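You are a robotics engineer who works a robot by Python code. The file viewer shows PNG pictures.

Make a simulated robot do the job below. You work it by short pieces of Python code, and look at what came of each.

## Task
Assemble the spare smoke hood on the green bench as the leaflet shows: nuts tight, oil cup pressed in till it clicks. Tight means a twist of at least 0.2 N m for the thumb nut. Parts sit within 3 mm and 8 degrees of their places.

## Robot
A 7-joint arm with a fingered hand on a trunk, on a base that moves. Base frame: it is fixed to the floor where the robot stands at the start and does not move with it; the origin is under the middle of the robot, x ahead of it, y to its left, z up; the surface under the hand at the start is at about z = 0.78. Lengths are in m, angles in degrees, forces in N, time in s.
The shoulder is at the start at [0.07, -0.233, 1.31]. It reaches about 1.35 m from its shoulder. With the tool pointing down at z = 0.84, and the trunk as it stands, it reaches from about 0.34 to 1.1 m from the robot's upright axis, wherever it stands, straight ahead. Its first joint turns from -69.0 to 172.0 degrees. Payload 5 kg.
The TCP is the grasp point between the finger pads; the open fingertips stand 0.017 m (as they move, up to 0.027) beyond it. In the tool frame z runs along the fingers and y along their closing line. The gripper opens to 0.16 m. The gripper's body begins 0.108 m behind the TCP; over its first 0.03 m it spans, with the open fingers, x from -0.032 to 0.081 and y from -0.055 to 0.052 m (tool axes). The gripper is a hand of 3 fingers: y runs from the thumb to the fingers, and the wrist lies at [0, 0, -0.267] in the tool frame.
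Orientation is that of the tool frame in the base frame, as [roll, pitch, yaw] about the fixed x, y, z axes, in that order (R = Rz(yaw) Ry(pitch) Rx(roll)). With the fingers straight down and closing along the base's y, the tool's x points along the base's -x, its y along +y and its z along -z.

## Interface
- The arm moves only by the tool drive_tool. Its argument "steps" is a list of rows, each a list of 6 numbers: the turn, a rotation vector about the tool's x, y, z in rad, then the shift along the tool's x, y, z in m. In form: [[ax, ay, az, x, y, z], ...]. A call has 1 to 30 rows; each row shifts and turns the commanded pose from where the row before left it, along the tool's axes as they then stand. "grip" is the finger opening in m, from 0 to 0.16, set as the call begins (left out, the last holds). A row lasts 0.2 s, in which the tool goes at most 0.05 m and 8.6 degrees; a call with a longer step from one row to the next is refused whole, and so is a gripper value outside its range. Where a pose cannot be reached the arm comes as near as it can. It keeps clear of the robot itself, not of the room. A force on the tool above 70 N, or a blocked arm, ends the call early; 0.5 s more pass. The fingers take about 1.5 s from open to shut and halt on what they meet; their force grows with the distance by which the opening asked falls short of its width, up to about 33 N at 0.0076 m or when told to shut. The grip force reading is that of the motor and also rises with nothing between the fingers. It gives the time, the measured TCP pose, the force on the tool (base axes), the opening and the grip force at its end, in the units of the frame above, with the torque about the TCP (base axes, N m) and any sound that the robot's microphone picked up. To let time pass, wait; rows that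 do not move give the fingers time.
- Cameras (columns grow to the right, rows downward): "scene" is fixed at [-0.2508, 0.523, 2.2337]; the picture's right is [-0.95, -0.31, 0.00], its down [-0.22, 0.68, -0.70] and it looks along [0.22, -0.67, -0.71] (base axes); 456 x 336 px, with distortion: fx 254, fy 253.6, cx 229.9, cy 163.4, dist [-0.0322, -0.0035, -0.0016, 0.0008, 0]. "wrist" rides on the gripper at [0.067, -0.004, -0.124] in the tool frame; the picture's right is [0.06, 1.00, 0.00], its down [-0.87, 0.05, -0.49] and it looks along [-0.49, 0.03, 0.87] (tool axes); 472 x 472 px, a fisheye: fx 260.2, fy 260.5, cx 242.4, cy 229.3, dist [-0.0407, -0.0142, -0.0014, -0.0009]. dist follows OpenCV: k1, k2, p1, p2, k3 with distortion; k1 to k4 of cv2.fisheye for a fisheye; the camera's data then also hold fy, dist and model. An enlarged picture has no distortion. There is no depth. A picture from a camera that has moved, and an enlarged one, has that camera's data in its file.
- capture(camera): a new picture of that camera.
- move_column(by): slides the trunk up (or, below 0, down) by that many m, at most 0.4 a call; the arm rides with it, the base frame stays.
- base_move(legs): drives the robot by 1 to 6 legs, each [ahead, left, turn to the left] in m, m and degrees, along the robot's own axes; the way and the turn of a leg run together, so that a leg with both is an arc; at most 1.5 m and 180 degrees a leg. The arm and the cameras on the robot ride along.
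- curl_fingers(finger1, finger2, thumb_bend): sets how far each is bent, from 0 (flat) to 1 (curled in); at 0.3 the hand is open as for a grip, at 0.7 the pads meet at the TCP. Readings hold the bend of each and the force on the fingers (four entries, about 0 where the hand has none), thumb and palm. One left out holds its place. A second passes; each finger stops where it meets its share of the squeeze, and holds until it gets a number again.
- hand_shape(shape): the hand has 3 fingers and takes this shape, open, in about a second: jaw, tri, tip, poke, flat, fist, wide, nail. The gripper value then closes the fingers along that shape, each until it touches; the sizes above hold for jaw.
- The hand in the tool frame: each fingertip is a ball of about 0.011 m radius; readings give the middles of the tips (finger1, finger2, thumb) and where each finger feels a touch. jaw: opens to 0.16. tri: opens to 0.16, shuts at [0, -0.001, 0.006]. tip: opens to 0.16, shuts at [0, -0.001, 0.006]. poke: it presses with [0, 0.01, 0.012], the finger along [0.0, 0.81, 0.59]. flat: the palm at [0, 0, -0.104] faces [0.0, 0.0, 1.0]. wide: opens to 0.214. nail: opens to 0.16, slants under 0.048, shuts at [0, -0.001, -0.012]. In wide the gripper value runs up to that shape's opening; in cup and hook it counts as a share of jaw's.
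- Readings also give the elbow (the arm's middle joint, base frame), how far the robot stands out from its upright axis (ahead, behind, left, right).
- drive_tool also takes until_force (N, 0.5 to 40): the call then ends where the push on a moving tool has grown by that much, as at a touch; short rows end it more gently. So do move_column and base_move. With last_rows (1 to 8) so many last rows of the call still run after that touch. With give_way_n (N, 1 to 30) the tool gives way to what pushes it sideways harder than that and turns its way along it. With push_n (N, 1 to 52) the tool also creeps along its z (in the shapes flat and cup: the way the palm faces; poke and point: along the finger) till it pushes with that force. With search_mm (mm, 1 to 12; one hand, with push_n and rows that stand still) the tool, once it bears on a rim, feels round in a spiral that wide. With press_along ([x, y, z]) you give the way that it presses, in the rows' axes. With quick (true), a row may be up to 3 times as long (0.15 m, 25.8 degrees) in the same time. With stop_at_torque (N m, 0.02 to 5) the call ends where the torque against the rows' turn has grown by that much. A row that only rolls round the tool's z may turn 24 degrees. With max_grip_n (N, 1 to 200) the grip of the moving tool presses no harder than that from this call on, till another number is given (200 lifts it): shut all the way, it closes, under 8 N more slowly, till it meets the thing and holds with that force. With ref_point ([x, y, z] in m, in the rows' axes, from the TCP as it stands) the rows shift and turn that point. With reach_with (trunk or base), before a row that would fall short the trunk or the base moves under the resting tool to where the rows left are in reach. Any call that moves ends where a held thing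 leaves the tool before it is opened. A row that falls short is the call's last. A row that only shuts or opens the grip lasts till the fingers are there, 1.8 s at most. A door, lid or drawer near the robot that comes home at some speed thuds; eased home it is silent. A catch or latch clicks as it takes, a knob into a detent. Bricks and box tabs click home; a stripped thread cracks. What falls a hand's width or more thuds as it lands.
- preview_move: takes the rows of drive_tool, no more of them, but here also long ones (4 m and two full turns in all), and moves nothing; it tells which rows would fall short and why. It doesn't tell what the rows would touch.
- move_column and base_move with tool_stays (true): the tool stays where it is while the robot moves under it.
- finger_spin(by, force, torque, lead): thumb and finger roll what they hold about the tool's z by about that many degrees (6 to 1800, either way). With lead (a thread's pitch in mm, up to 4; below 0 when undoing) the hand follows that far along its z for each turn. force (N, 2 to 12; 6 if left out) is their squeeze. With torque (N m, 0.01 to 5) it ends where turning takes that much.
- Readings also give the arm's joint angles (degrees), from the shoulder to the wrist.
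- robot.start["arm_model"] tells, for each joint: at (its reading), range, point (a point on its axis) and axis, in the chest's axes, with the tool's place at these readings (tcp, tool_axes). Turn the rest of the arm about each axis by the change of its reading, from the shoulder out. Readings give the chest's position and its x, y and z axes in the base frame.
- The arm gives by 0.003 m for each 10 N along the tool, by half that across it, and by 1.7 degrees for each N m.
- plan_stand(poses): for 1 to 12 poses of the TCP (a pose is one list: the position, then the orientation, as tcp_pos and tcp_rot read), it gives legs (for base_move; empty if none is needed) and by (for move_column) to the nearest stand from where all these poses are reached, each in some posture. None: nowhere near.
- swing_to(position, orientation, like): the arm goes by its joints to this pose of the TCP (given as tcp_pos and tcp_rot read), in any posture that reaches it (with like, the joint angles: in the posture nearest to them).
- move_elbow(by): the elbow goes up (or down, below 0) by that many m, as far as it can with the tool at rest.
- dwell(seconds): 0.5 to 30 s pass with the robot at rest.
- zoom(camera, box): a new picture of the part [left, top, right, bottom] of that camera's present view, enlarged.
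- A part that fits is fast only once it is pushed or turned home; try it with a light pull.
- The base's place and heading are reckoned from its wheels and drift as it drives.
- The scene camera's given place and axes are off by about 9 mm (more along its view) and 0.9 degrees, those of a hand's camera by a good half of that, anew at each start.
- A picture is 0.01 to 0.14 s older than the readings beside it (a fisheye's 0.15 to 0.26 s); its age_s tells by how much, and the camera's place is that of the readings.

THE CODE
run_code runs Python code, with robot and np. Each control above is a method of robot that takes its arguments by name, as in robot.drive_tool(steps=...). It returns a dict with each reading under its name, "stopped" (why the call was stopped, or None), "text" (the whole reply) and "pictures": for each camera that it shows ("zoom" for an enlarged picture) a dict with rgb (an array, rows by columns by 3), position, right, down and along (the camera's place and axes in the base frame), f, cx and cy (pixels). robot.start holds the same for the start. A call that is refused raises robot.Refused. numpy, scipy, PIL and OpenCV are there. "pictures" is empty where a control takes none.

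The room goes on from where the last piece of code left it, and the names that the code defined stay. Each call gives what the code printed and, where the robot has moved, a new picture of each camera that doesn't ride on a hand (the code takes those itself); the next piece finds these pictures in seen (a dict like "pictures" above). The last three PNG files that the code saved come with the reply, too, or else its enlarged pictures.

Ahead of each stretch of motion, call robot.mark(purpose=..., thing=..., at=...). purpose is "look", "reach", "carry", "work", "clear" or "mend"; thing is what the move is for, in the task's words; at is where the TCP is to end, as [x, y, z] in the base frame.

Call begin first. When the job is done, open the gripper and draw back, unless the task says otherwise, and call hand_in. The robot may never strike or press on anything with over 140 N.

Request:
begin()

```text
The code runs in /workdir/runs/start0.
time_s: 0.0
tcp_pos: [0.536, -0.5954, 1.1787]
tcp_rot: [180.0, -0.1, 180.0]
wrist_force: [0.3, -0.7, 0.0]
wrist_torque: [0.0, 0.01, 0.03]
grip_width: 0.1602
finger_force: 0.0
shape: jaw
bend: [0.3, 0.3, 0.3]
finger forces: [0.1, 0.0, 0.1, 0.0, 0.0, 0.0]
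fingertips: [[0.0152, 0.0899, 0.0082], [-0.0155, 0.0902, 0.007], [0.0015, -0.0924, 0.0053]]
joint angles: [-2.0, 122.6, 4.0, 118.0, -74.7, 28.8, 33.7]
elbow: [0.1172, -0.7063, 1.6135]
trunk travel left (down, up): [-0.7, 0.24]
robot x, y, heading: [-0.0003, -0.001, 0.1]
stands out: [0.595, 0.28, 0.28, 0.814]
chest position: [0.0025, -0.0071, 1.3097]
chest axes: [[1.0, 0.0, -0.0023], [0.0, 1.0, 0.0057], [0.0023, -0.0057, 1.0]]
at 0 s; pictures: scene
```

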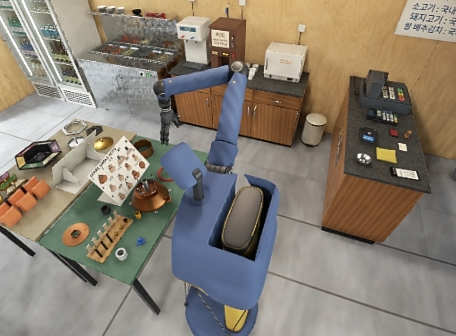

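```python
from PIL import Image
import json
print({k:(v if k!='pictures' else None) for k,v in robot.start.items()})
def save(p,name,scale=1):
    im=Image.fromarray(p['rgb'])
    if scale!=1: im=im.resize((int(im.width*scale),int(im.height*scale)),Image.LANCZOS)
    im.save(name)
z=robot.zoom(camera='scene',box=[30,120,200,290])
p=z['pictures']['zoom']; print({k:v for k,v in p.items() if k!='rgb'},p['rgb'].shape)
save(p,'a.png',2)
z=robot.zoom(camera='scene',box=[85,135,155,205])
save(z['pictures']['zoom'],'b.png',2)
w=robot.capture(camera='wrist')
p=w['pictures']['wrist']; print({k:v for k,v in p.items() if k!='rgb'})
save(p,'c.png',2)
```

```text
{'stopped': None, 'text': 'time_s: 0.0\ntcp_pos: [0.536, -0.5954, 1.1787]\ntcp_rot: [180.0, -0.1, 180.0]\nwrist_force: [0.3, -0.7, 0.0]\nwrist_torque: [0.0, 0.01, 0.03]\ngrip_width: 0.1602\nfinger_force: 0.0\nshape: jaw\nbend: [0.3, 0.3, 0.3]\nfinger forces: [0.1, 0.0, 0.1, 0.0, 0.0, 0.0]\nfingertips: [[0.0152, 0.0899, 0.0082], [-0.0155, 0.0902, 0.007], [0.0015, -0.0924, 0.0053]]\njoint angles: [-2.0, 122.6, 4.0, 118.0, -74.7, 28.8, 33.7]\nelbow: [0.1172, -0.7063, 1.6135]\ntrunk travel left (down, up): [-0.7, 0.24]\nrobot x, y, heading: [-0.0003, -0.001, 0.1]\nstands out: [0.595, 0.28, 0.28, 0.814]\nchest position: [0.0025, -0.0071, 1.3097]\nchest axes: [[1.0, 0.0, -0.0023], [0.0, 1.0, 0.0057], [0.0023, -0.0057, 1.0]]', 'time_s': 0.0, 'tcp_pos': [0.536, -0.5954, 1.1787], 'tcp_rot': [180.0, -0.1, 180.0], 'wrist_force': [0.3, -0.7, 0.0], 'wrist_torque': [0.0, 0.01, 0.03], 'grip_width': 0.1602, 'finger_force': 0.0, 'shape': 'jaw', 'bend': [0.3, 0.3, 0.3], 'finger forces': [0.1, 0.0, 0.1, 0.0, 0.0, 0.0], 'fingertips': [[0.0152, 0.0899, 0.0082], [-0.0155, 0.0902, 0.007], [0.0015, -0.0924, 0.0053]], 'joint angles': [-2.0, 122.6, 4.0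, 118.0, -74.7, 28.8, 33.7], 'elbow': [0.1172, -0.7063, 1.6135], 'trunk travel left (down, up)': [-0.7, 0.24], 'robot x, y, heading': [-0.0003, -0.001, 0.1], 'stands out': [0.595, 0.28, 0.28, 0.814], 'chest position': [0.0025, -0.0071, 1.3097], 'chest axes': [[1.0, 0.0, -0.0023], [0.0, 1.0, 0.0057], [0.0023, -0.0057, 1.0]], 'pictures': None, 'arm_model': {'at': [-2.02, 122.62, 3.99, 118.02, -74.68, 28.84, 33.75], 'range': [[-66.0, 170.0], [-23.0, 147.0], [-147.0, 147.0], [2.0, 144.0], [-84.0, 84.0], [-115.0, 115.0], [-172.0, 172.0]], 'point': [[0.067, -0.1378, 0.0015], [0.067, -0.2257, 0.002], [0.07, -0.3671, 0.0936], [0.1147, -0.6956, 0.3082], [0.5035, -0.5415, 0.2279], [0.529, -0.5802, 0.1459], [0.5292, -0.5807, 0.0909]], 'axis': [[0.0, -1.0, 0.0057], [-0.9995, 0.0002, 0.033], [0.0178, -0.8392, 0.5435], [-0.0418, 0.5425, 0.839], [0.4851, -0.7231, 0.4918], [0.8314, 0.5556, -0.0031], [0.0034, -0.0106, -0.9999]], 'slides': [False, False, False, False, False, False, False], 'tcp': [0.5299, -0.583, -0.1208], 'tool_axes': [[-1.0, -0.0002, -0.0034], [-0.0001, 0.9999, -0.0106], [0.0034, -0.0106, -0.9999]]}}
{'position': array([-0.2508,  0.523 ,  2.2337]), 'right': array([-0.9516, -0.3074,  0.    ]), 'down': array([-0.2196,  0.6796, -0.6999]), 'along': array([ 0.2152, -0.666 , -0.7142]), 'f': 481.4, 'cx': 453.0, 'cy': 83.9, 'age_s': 0.027} (334, 456, 3)
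{'position': array([ 0.4686, -0.6009,  1.3053]), 'right': array([-0.0631,  0.998 ,  0.0019]), 'down': array([0.8694, 0.0541, 0.4913]), 'along': array([ 0.4902,  0.0327, -0.8711]), 'f': 260.2, 'cx': 242.4, 'cy': 229.3, 'fy': 260.5, 'dist': array([-0.0407, -0.0142, -0.0014, -0.0009]), 'model': 'fisheye', 'age_s': 0.207}
at 0 s; pictures: a.png, b.png, c.png
```

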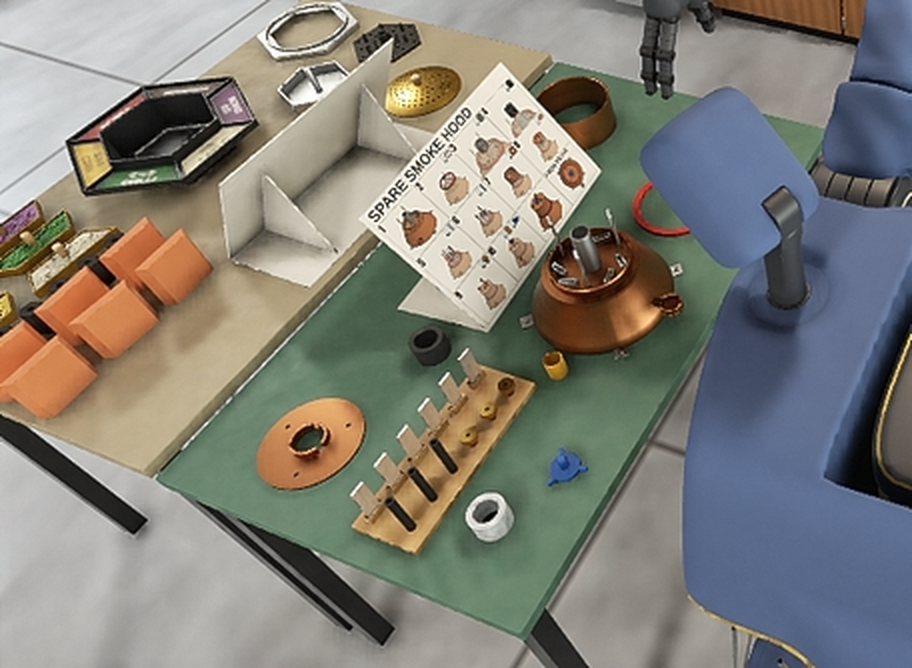

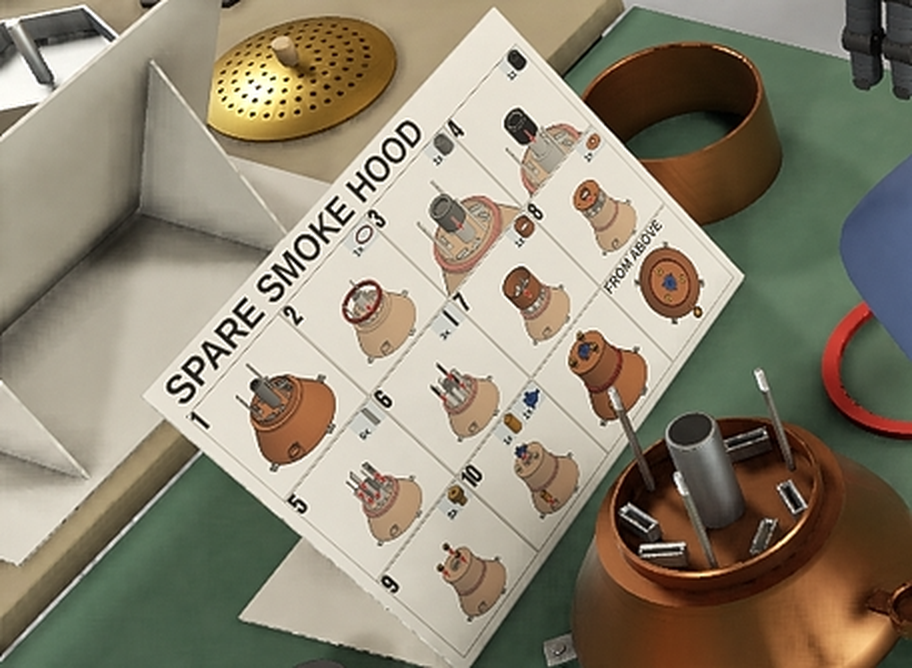

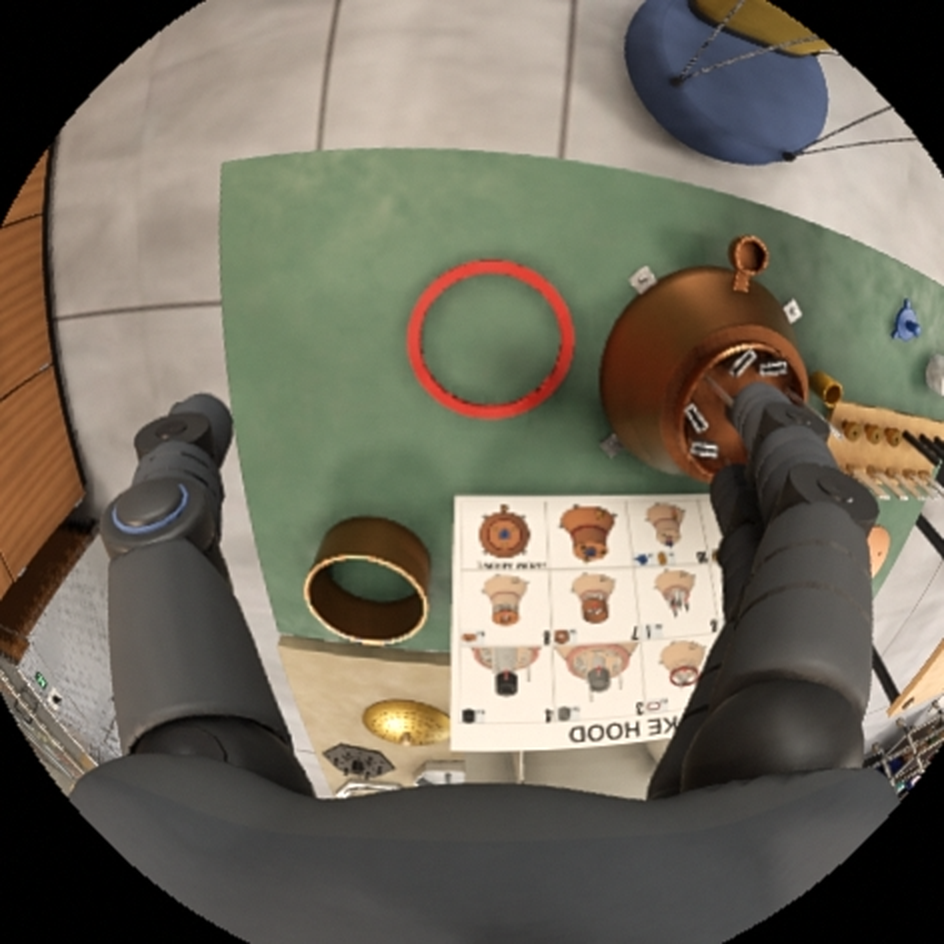

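```python
def zm(cam,box,name=None,scale=2,rot=0):
    z=robot.zoom(camera=cam,box=box); p=z['pictures']['zoom']
    if name:
        im=Image.fromarray(p['rgb'])
        if rot: im=im.rotate(rot,expand=True)
        im=im.resize((int(im.width*scale),int(im.height*scale)),Image.LANCZOS); im.save(name)
    return p
zm('wrist',[225,245,305,325],'a.png',2,180)
zm('wrist',[225,300,305,380],'b.png',2,180)
zm('wrist',[285,245,365,325],'c.png',2,180);
```

```text
at 0 s; pictures: a.png, b.png, c.png
```

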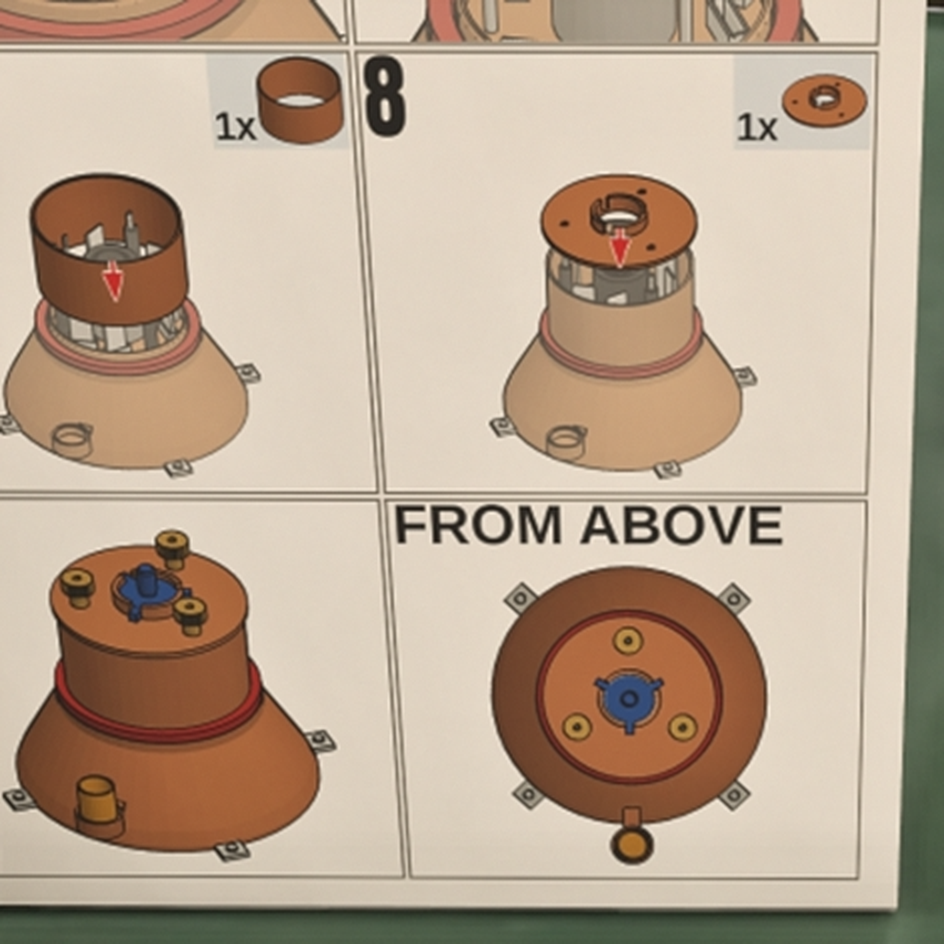

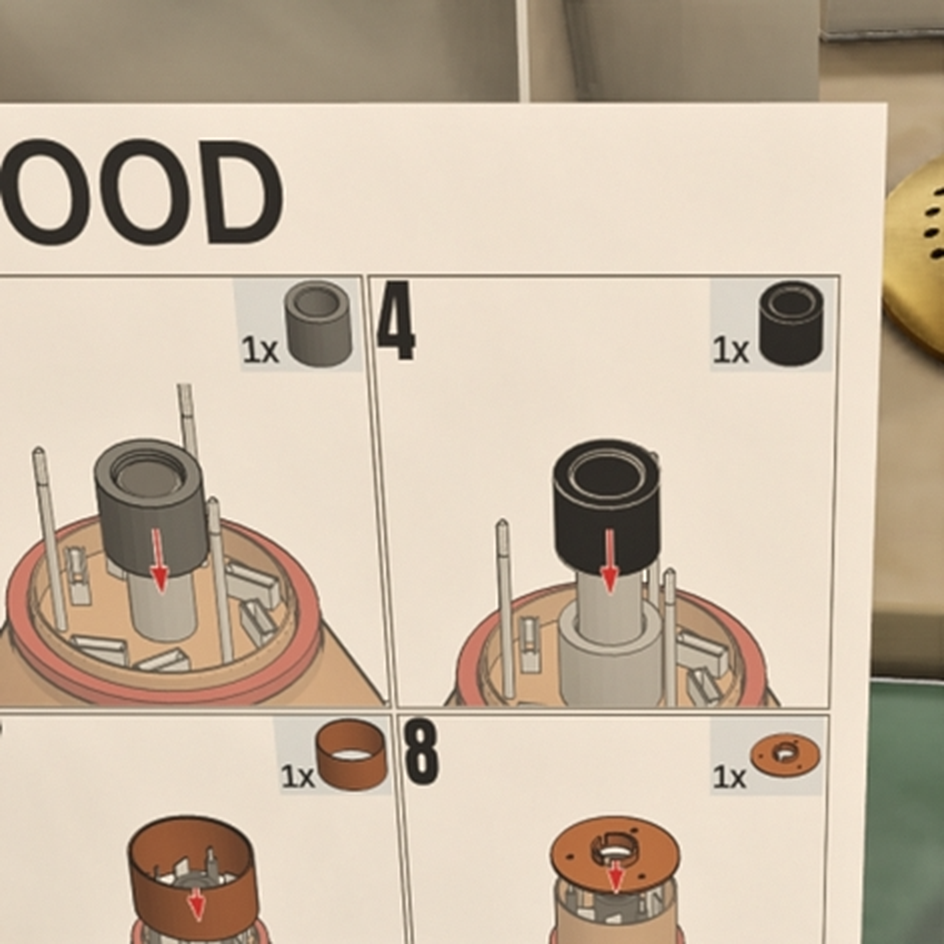

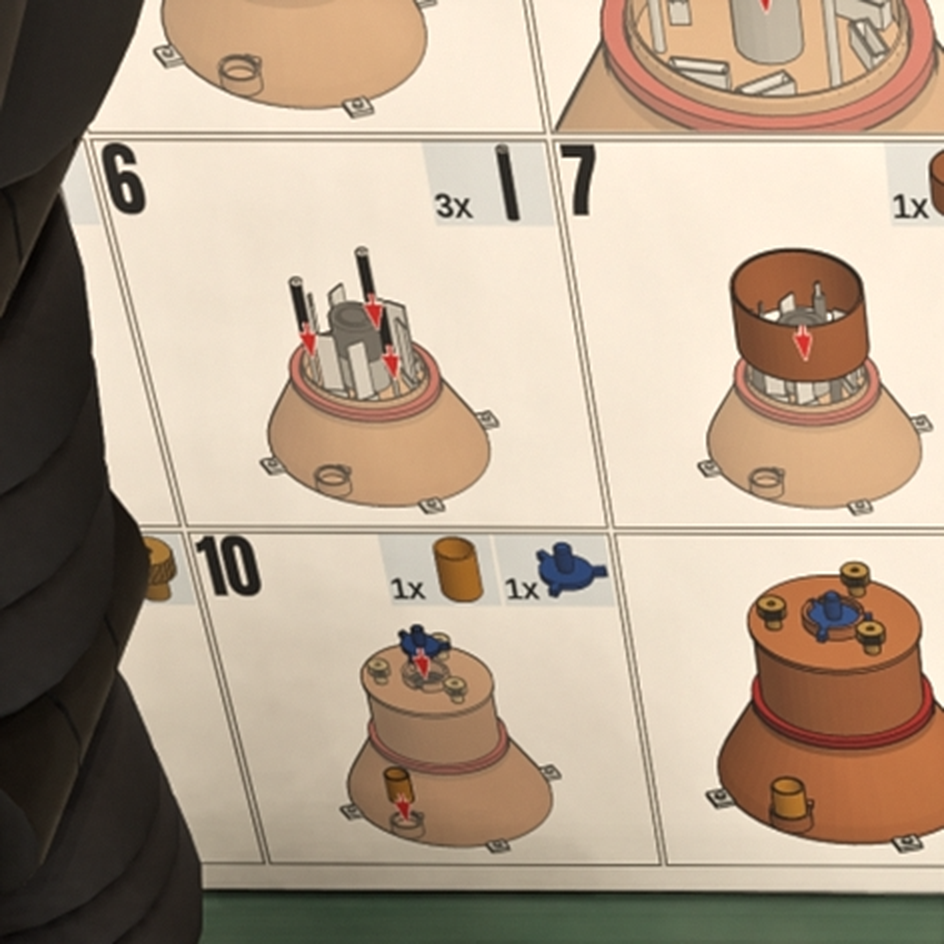

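```python
zm('wrist',[280,300,360,380],'a.png',2,180)
zm('scene',[92,160,132,205],'b.png',3,-45)
zm('scene',[110,138,152,185],'c.png',3,-45);
```

```text
at 0 s; pictures: a.png, b.png, c.png
```

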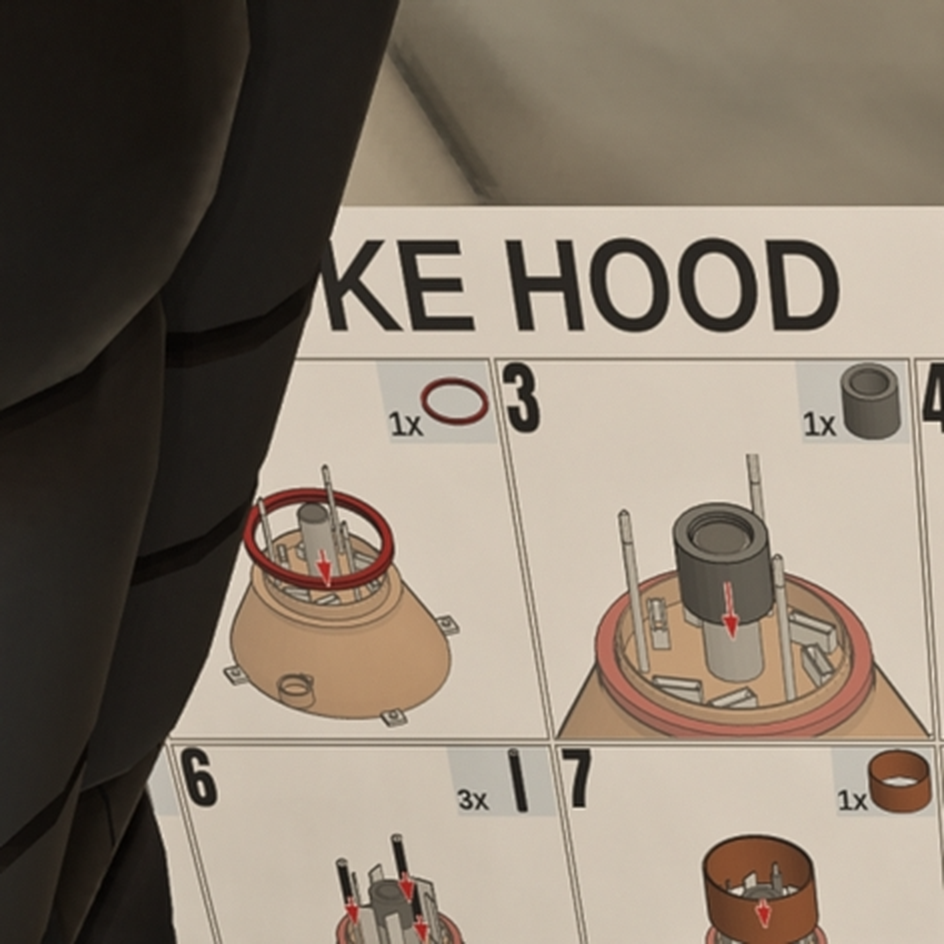

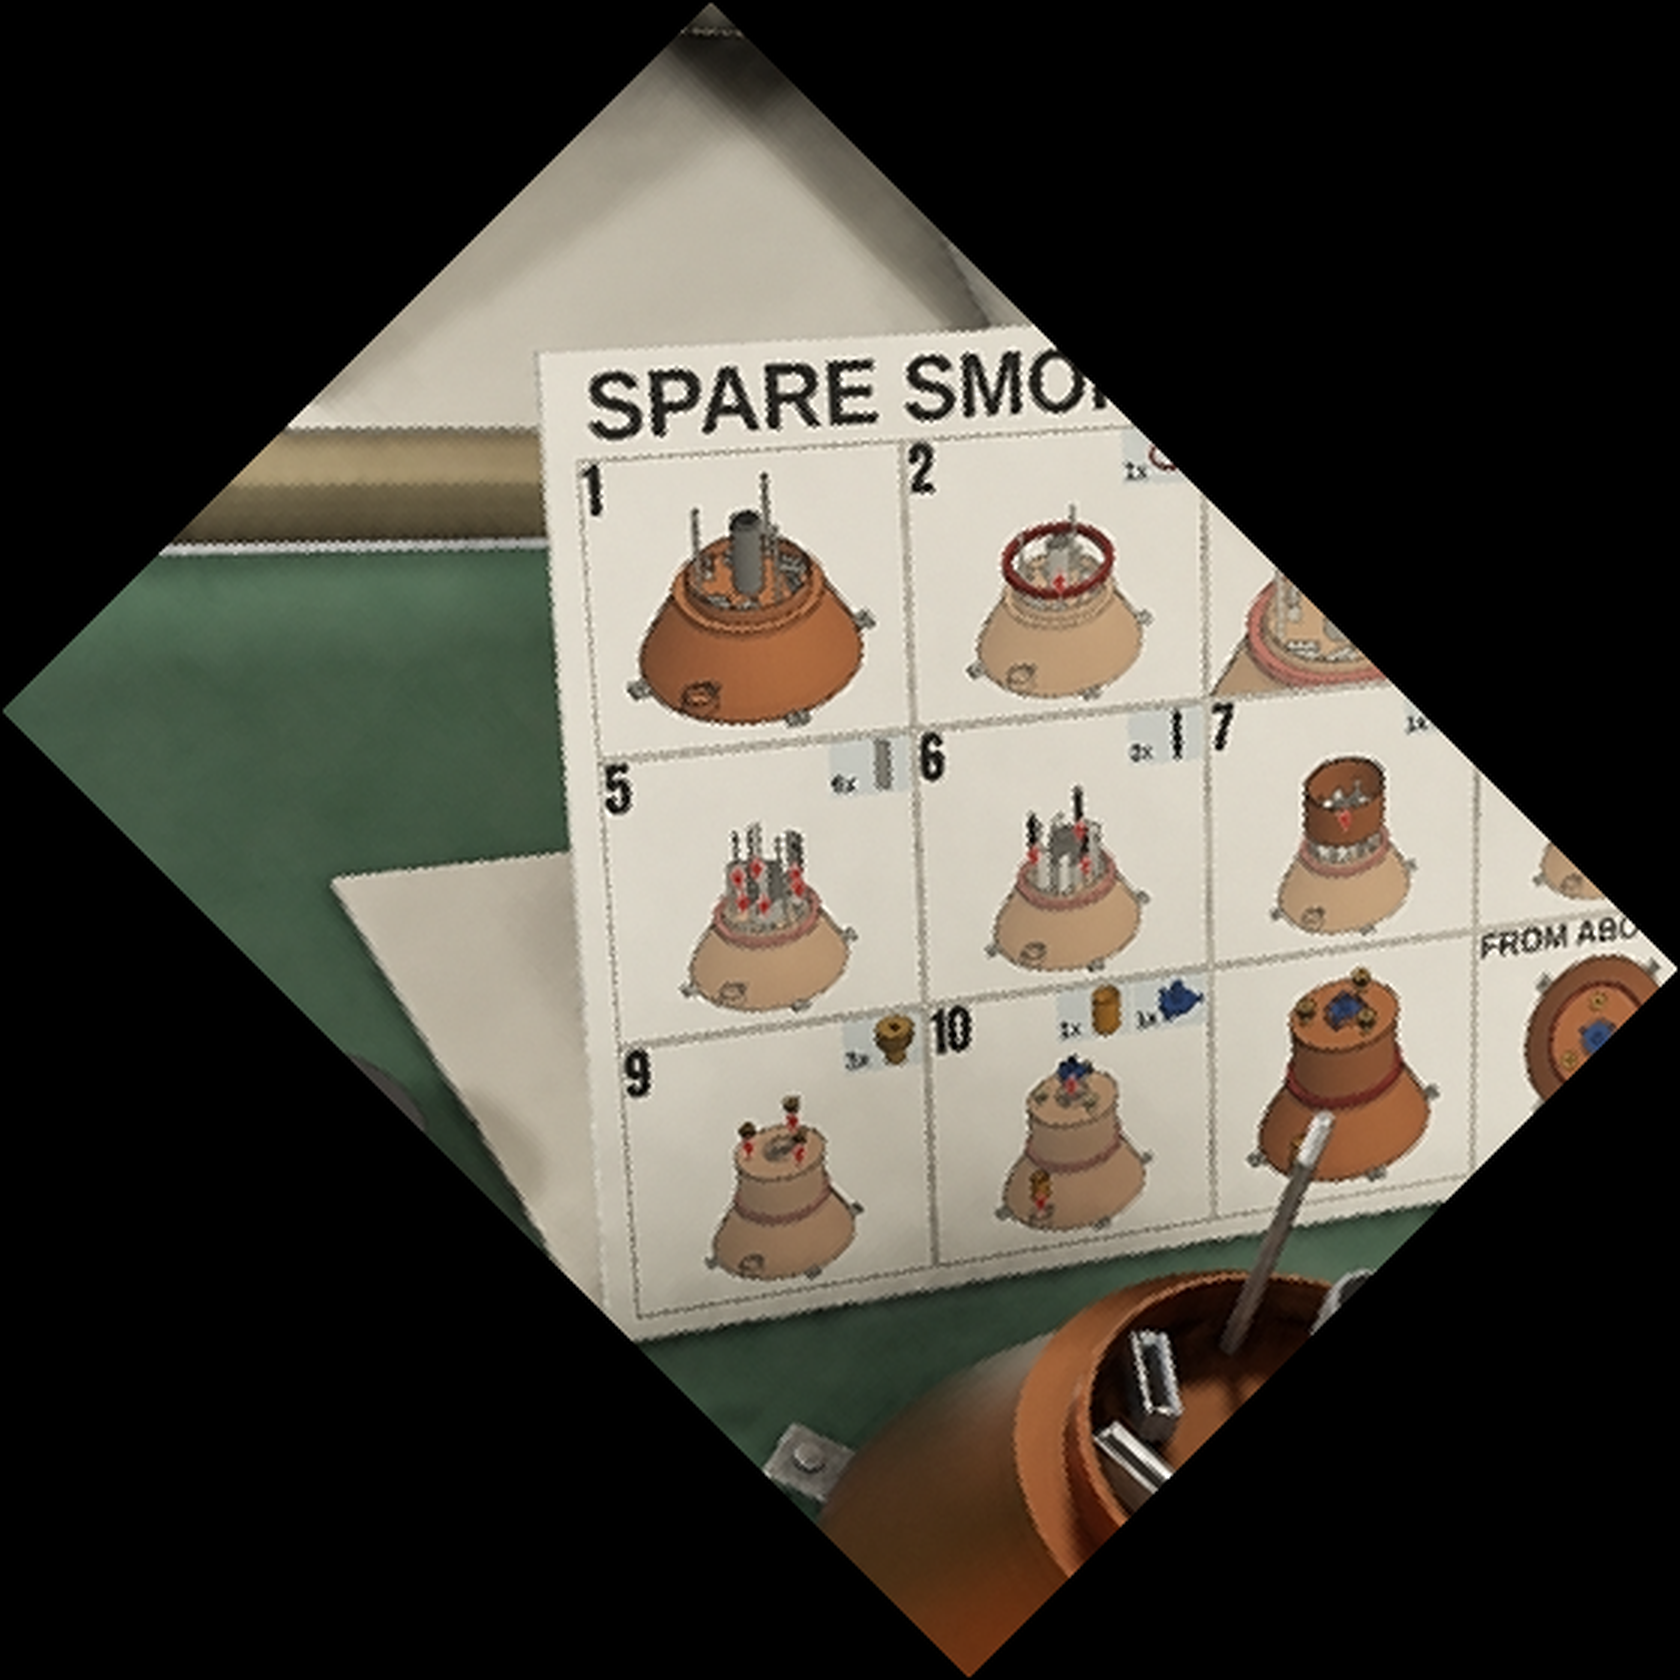

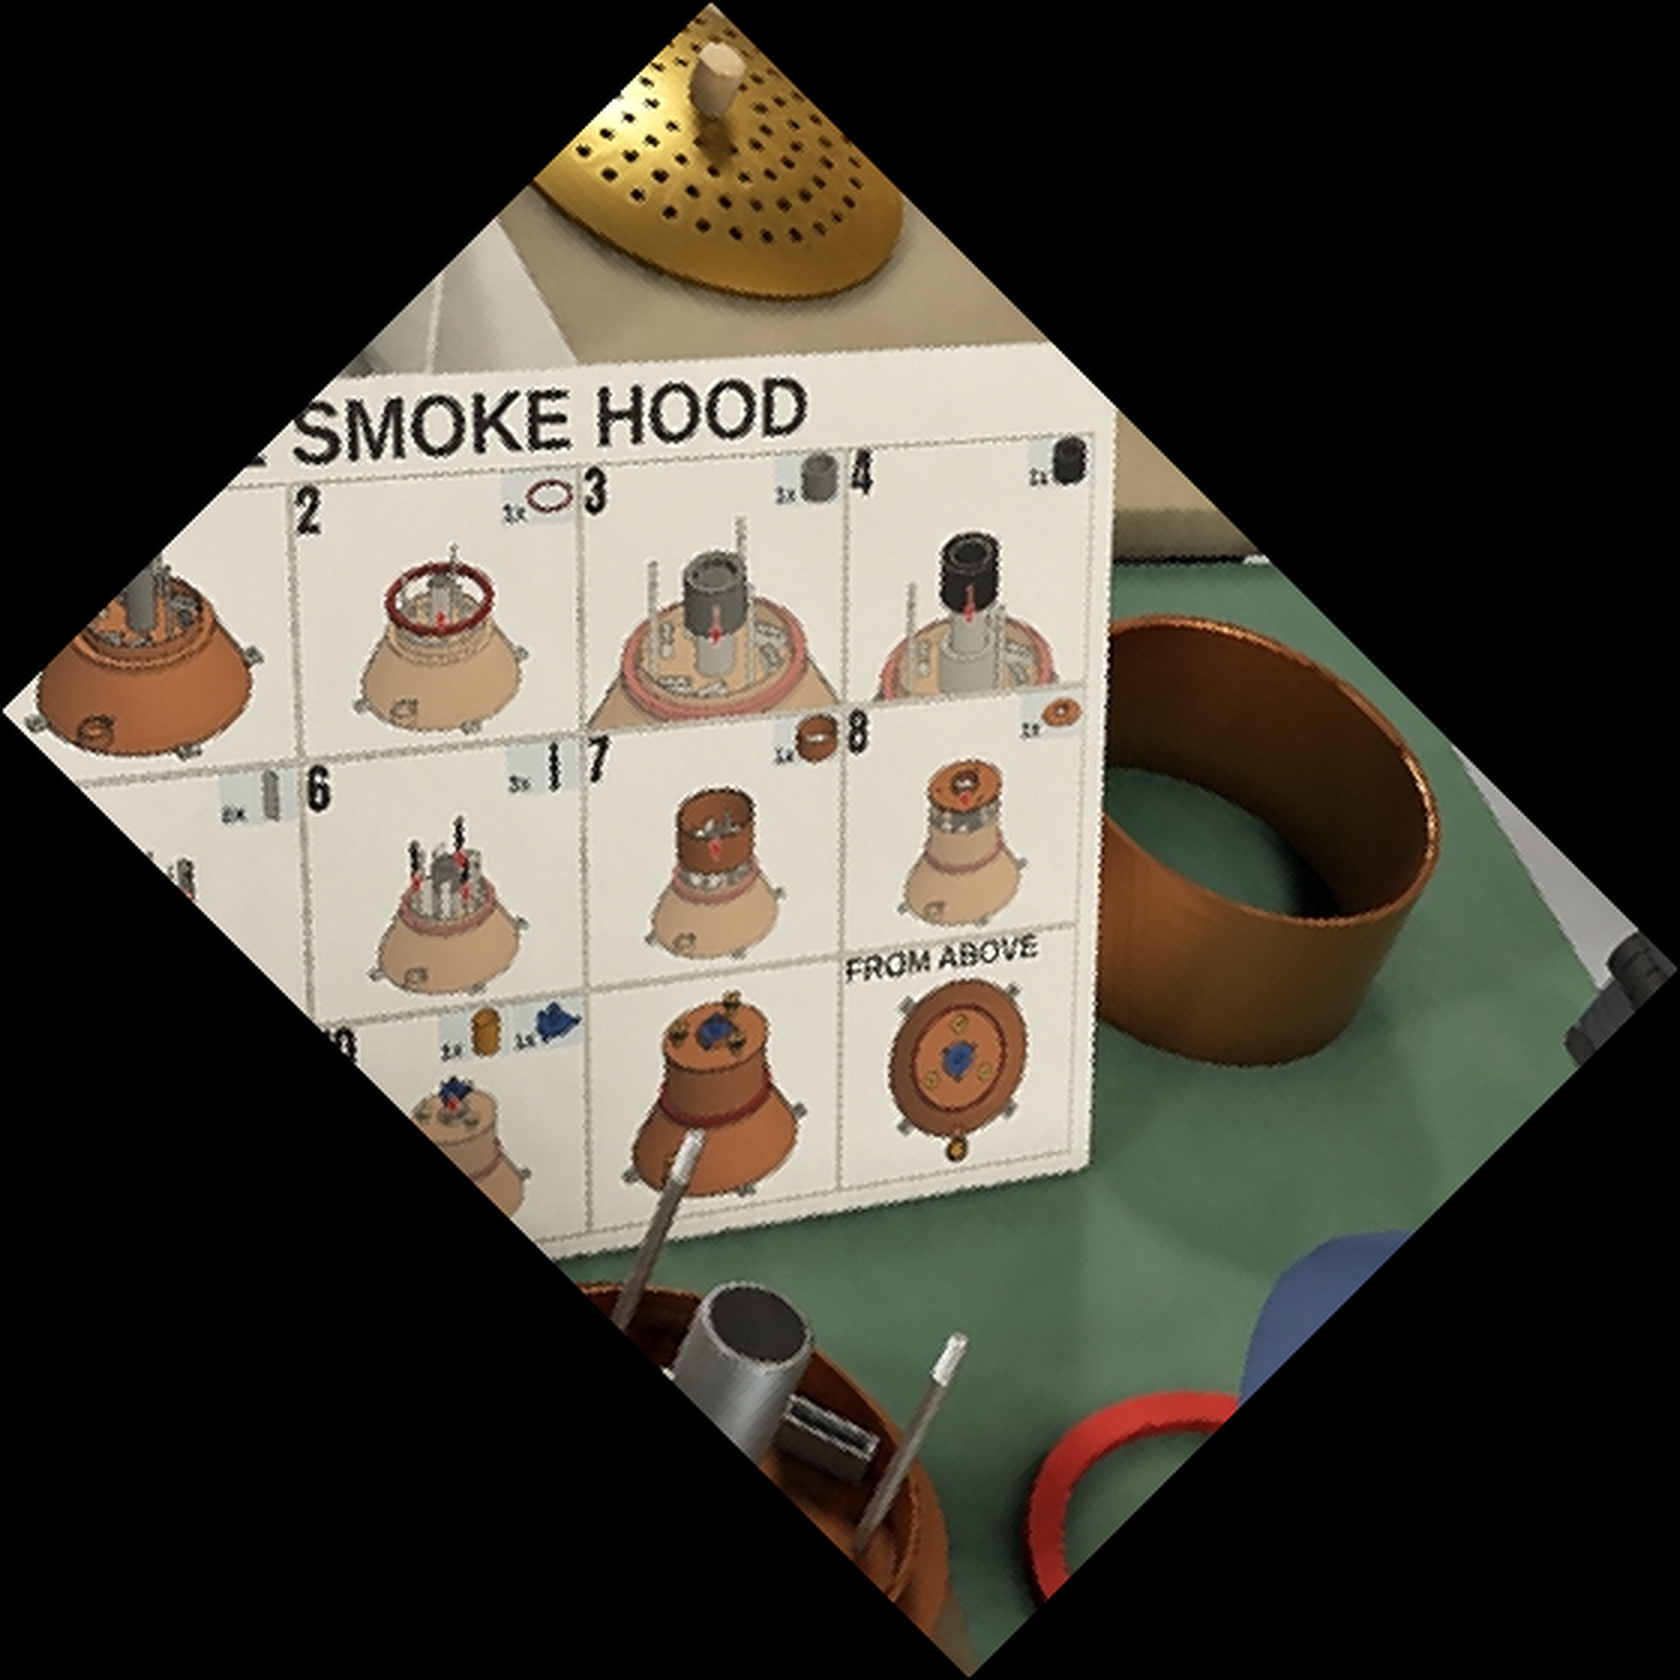

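```python
Z={}
Z['s_rack']=zm('scene',[75,202,151,266],'a.png',2.5)
Z['s_hood']=zm('scene',[115,165,191,221],'b.png',2.5)
Z['s_lid']=zm('scene',[50,205,126,261],'c.png',2.5)
```

```text
at 0 s; pictures: a.png, b.png, c.png
```

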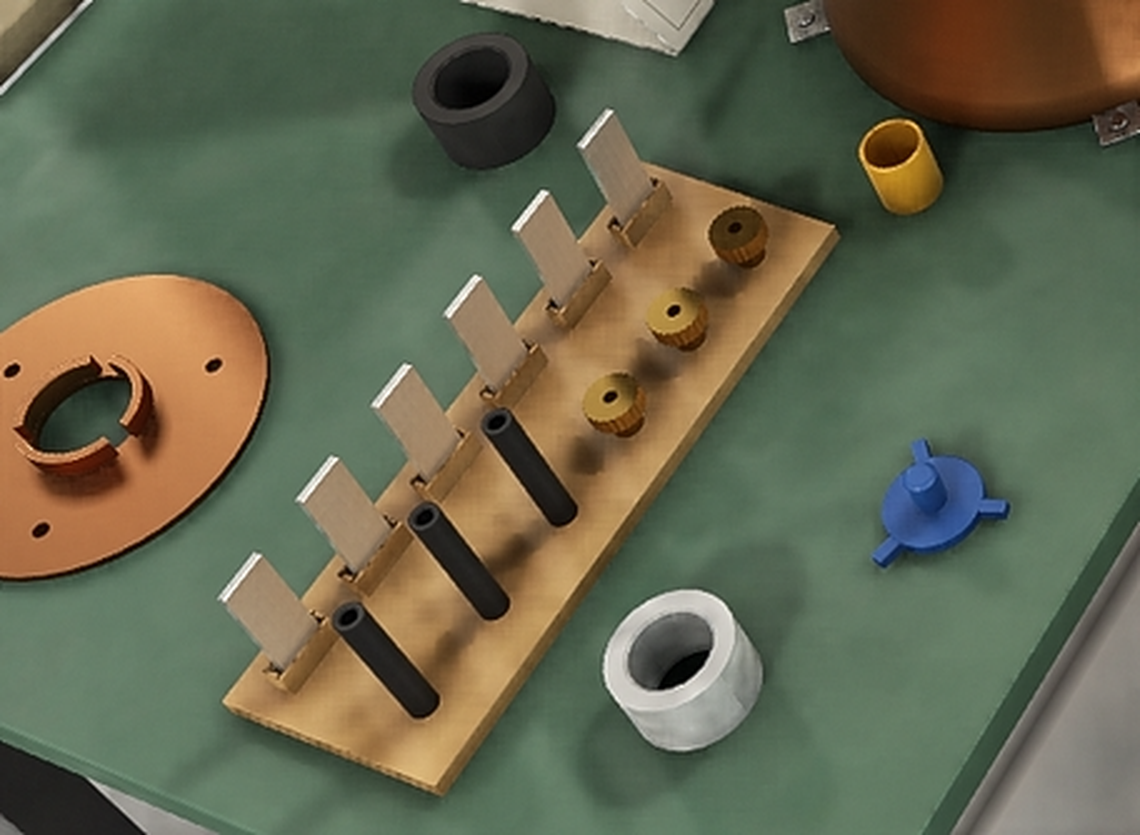

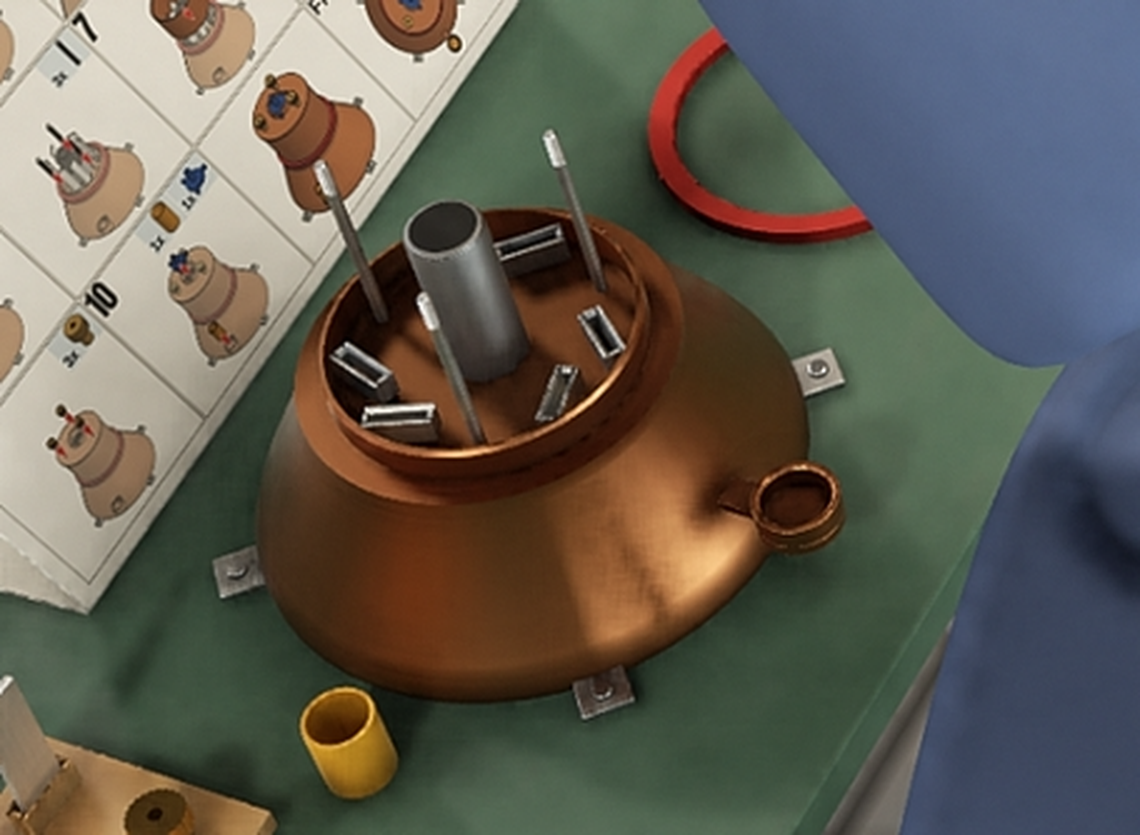

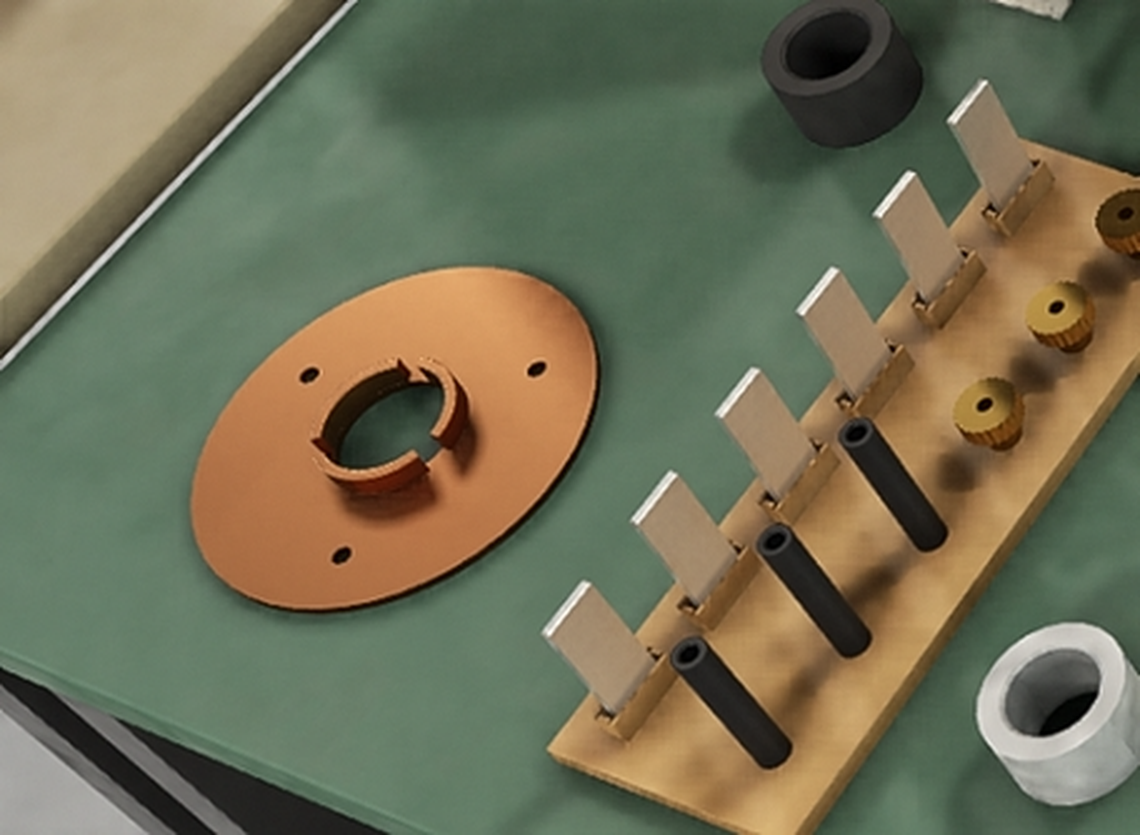

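```python
Z['w_hood']=zm('wrist',[295,110,425,250],'a.png',2)
Z['w_rack']=zm('wrist',[395,140,472,260],'b.png',2)
Z['w_ring']=zm('wrist',[195,120,295,220],'c.png',2)
for k in Z: print(k,{a:b for a,b in Z[k].items() if a!='rgb'},Z[k]['rgb'].shape)
```

```text
s_rack {'position': array([-0.2508,  0.523 ,  2.2337]), 'right': array([-0.9516, -0.3074,  0.    ]), 'down': array([-0.2196,  0.6796, -0.6999]), 'along': array([ 0.2152, -0.666 , -0.7142]), 'f': 1279.9, 'cx': 826.7, 'cy': -196.2, 'age_s': 0.027} (334, 456, 3)
s_hood {'position': array([-0.2508,  0.523 ,  2.2337]), 'right': array([-0.9516, -0.3074,  0.    ]), 'down': array([-0.2196,  0.6796, -0.6999]), 'along': array([ 0.2152, -0.666 , -0.7142]), 'f': 1494.2, 'cx': 684.0, 'cy': -9.6, 'age_s': 0.027} (334, 456, 3)
s_lid {'position': array([-0.2508,  0.523 ,  2.2337]), 'right': array([-0.9516, -0.3074,  0.    ]), 'down': array([-0.2196,  0.6796, -0.6999]), 'along': array([ 0.2152, -0.666 , -0.7142]), 'f': 1446.2, 'cx': 1052.3, 'cy': -239.3, 'age_s': 0.027} (334, 456, 3)
w_hood {'position': array([ 0.4686, -0.6009,  1.3053]), 'right': array([-0.0631,  0.998 ,  0.0019]), 'down': array([0.8694, 0.0541, 0.4913]), 'along': array([ 0.4902,  0.0327, -0.8711]), 'f': 595.1, 'cx': -122.8, 'cy': 400.0, 'age_s': 0.207} (472, 472, 3)
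w_rack {'position': array([ 0.4686, -0.6009,  1.3053]), 'right': array([-0.0631,  0.998 ,  0.0019]), 'down': array([0.8694, 0.0541, 0.4913]), 'along': array([ 0.4902,  0.0327, -0.8711]), 'f': 601.0, 'cx': -410.6, 'cy': 353.3, 'age_s': 0.207} (472, 472, 3)
w_ring {'position': array([ 0.4686, -0.6009,  1.3053]), 'right': array([-0.0631,  0.998 ,  0.0019]), 'down': array([0.8694, 0.0541, 0.4913]), 'along': array([ 0.4902,  0.0327, -0.8711]), 'f': 1116.9, 'cx': 223.2, 'cy': 511.7, 'age_s': 0.207} (472, 472, 3)
at 0 s; pictures: a.png, b.png, c.png
```

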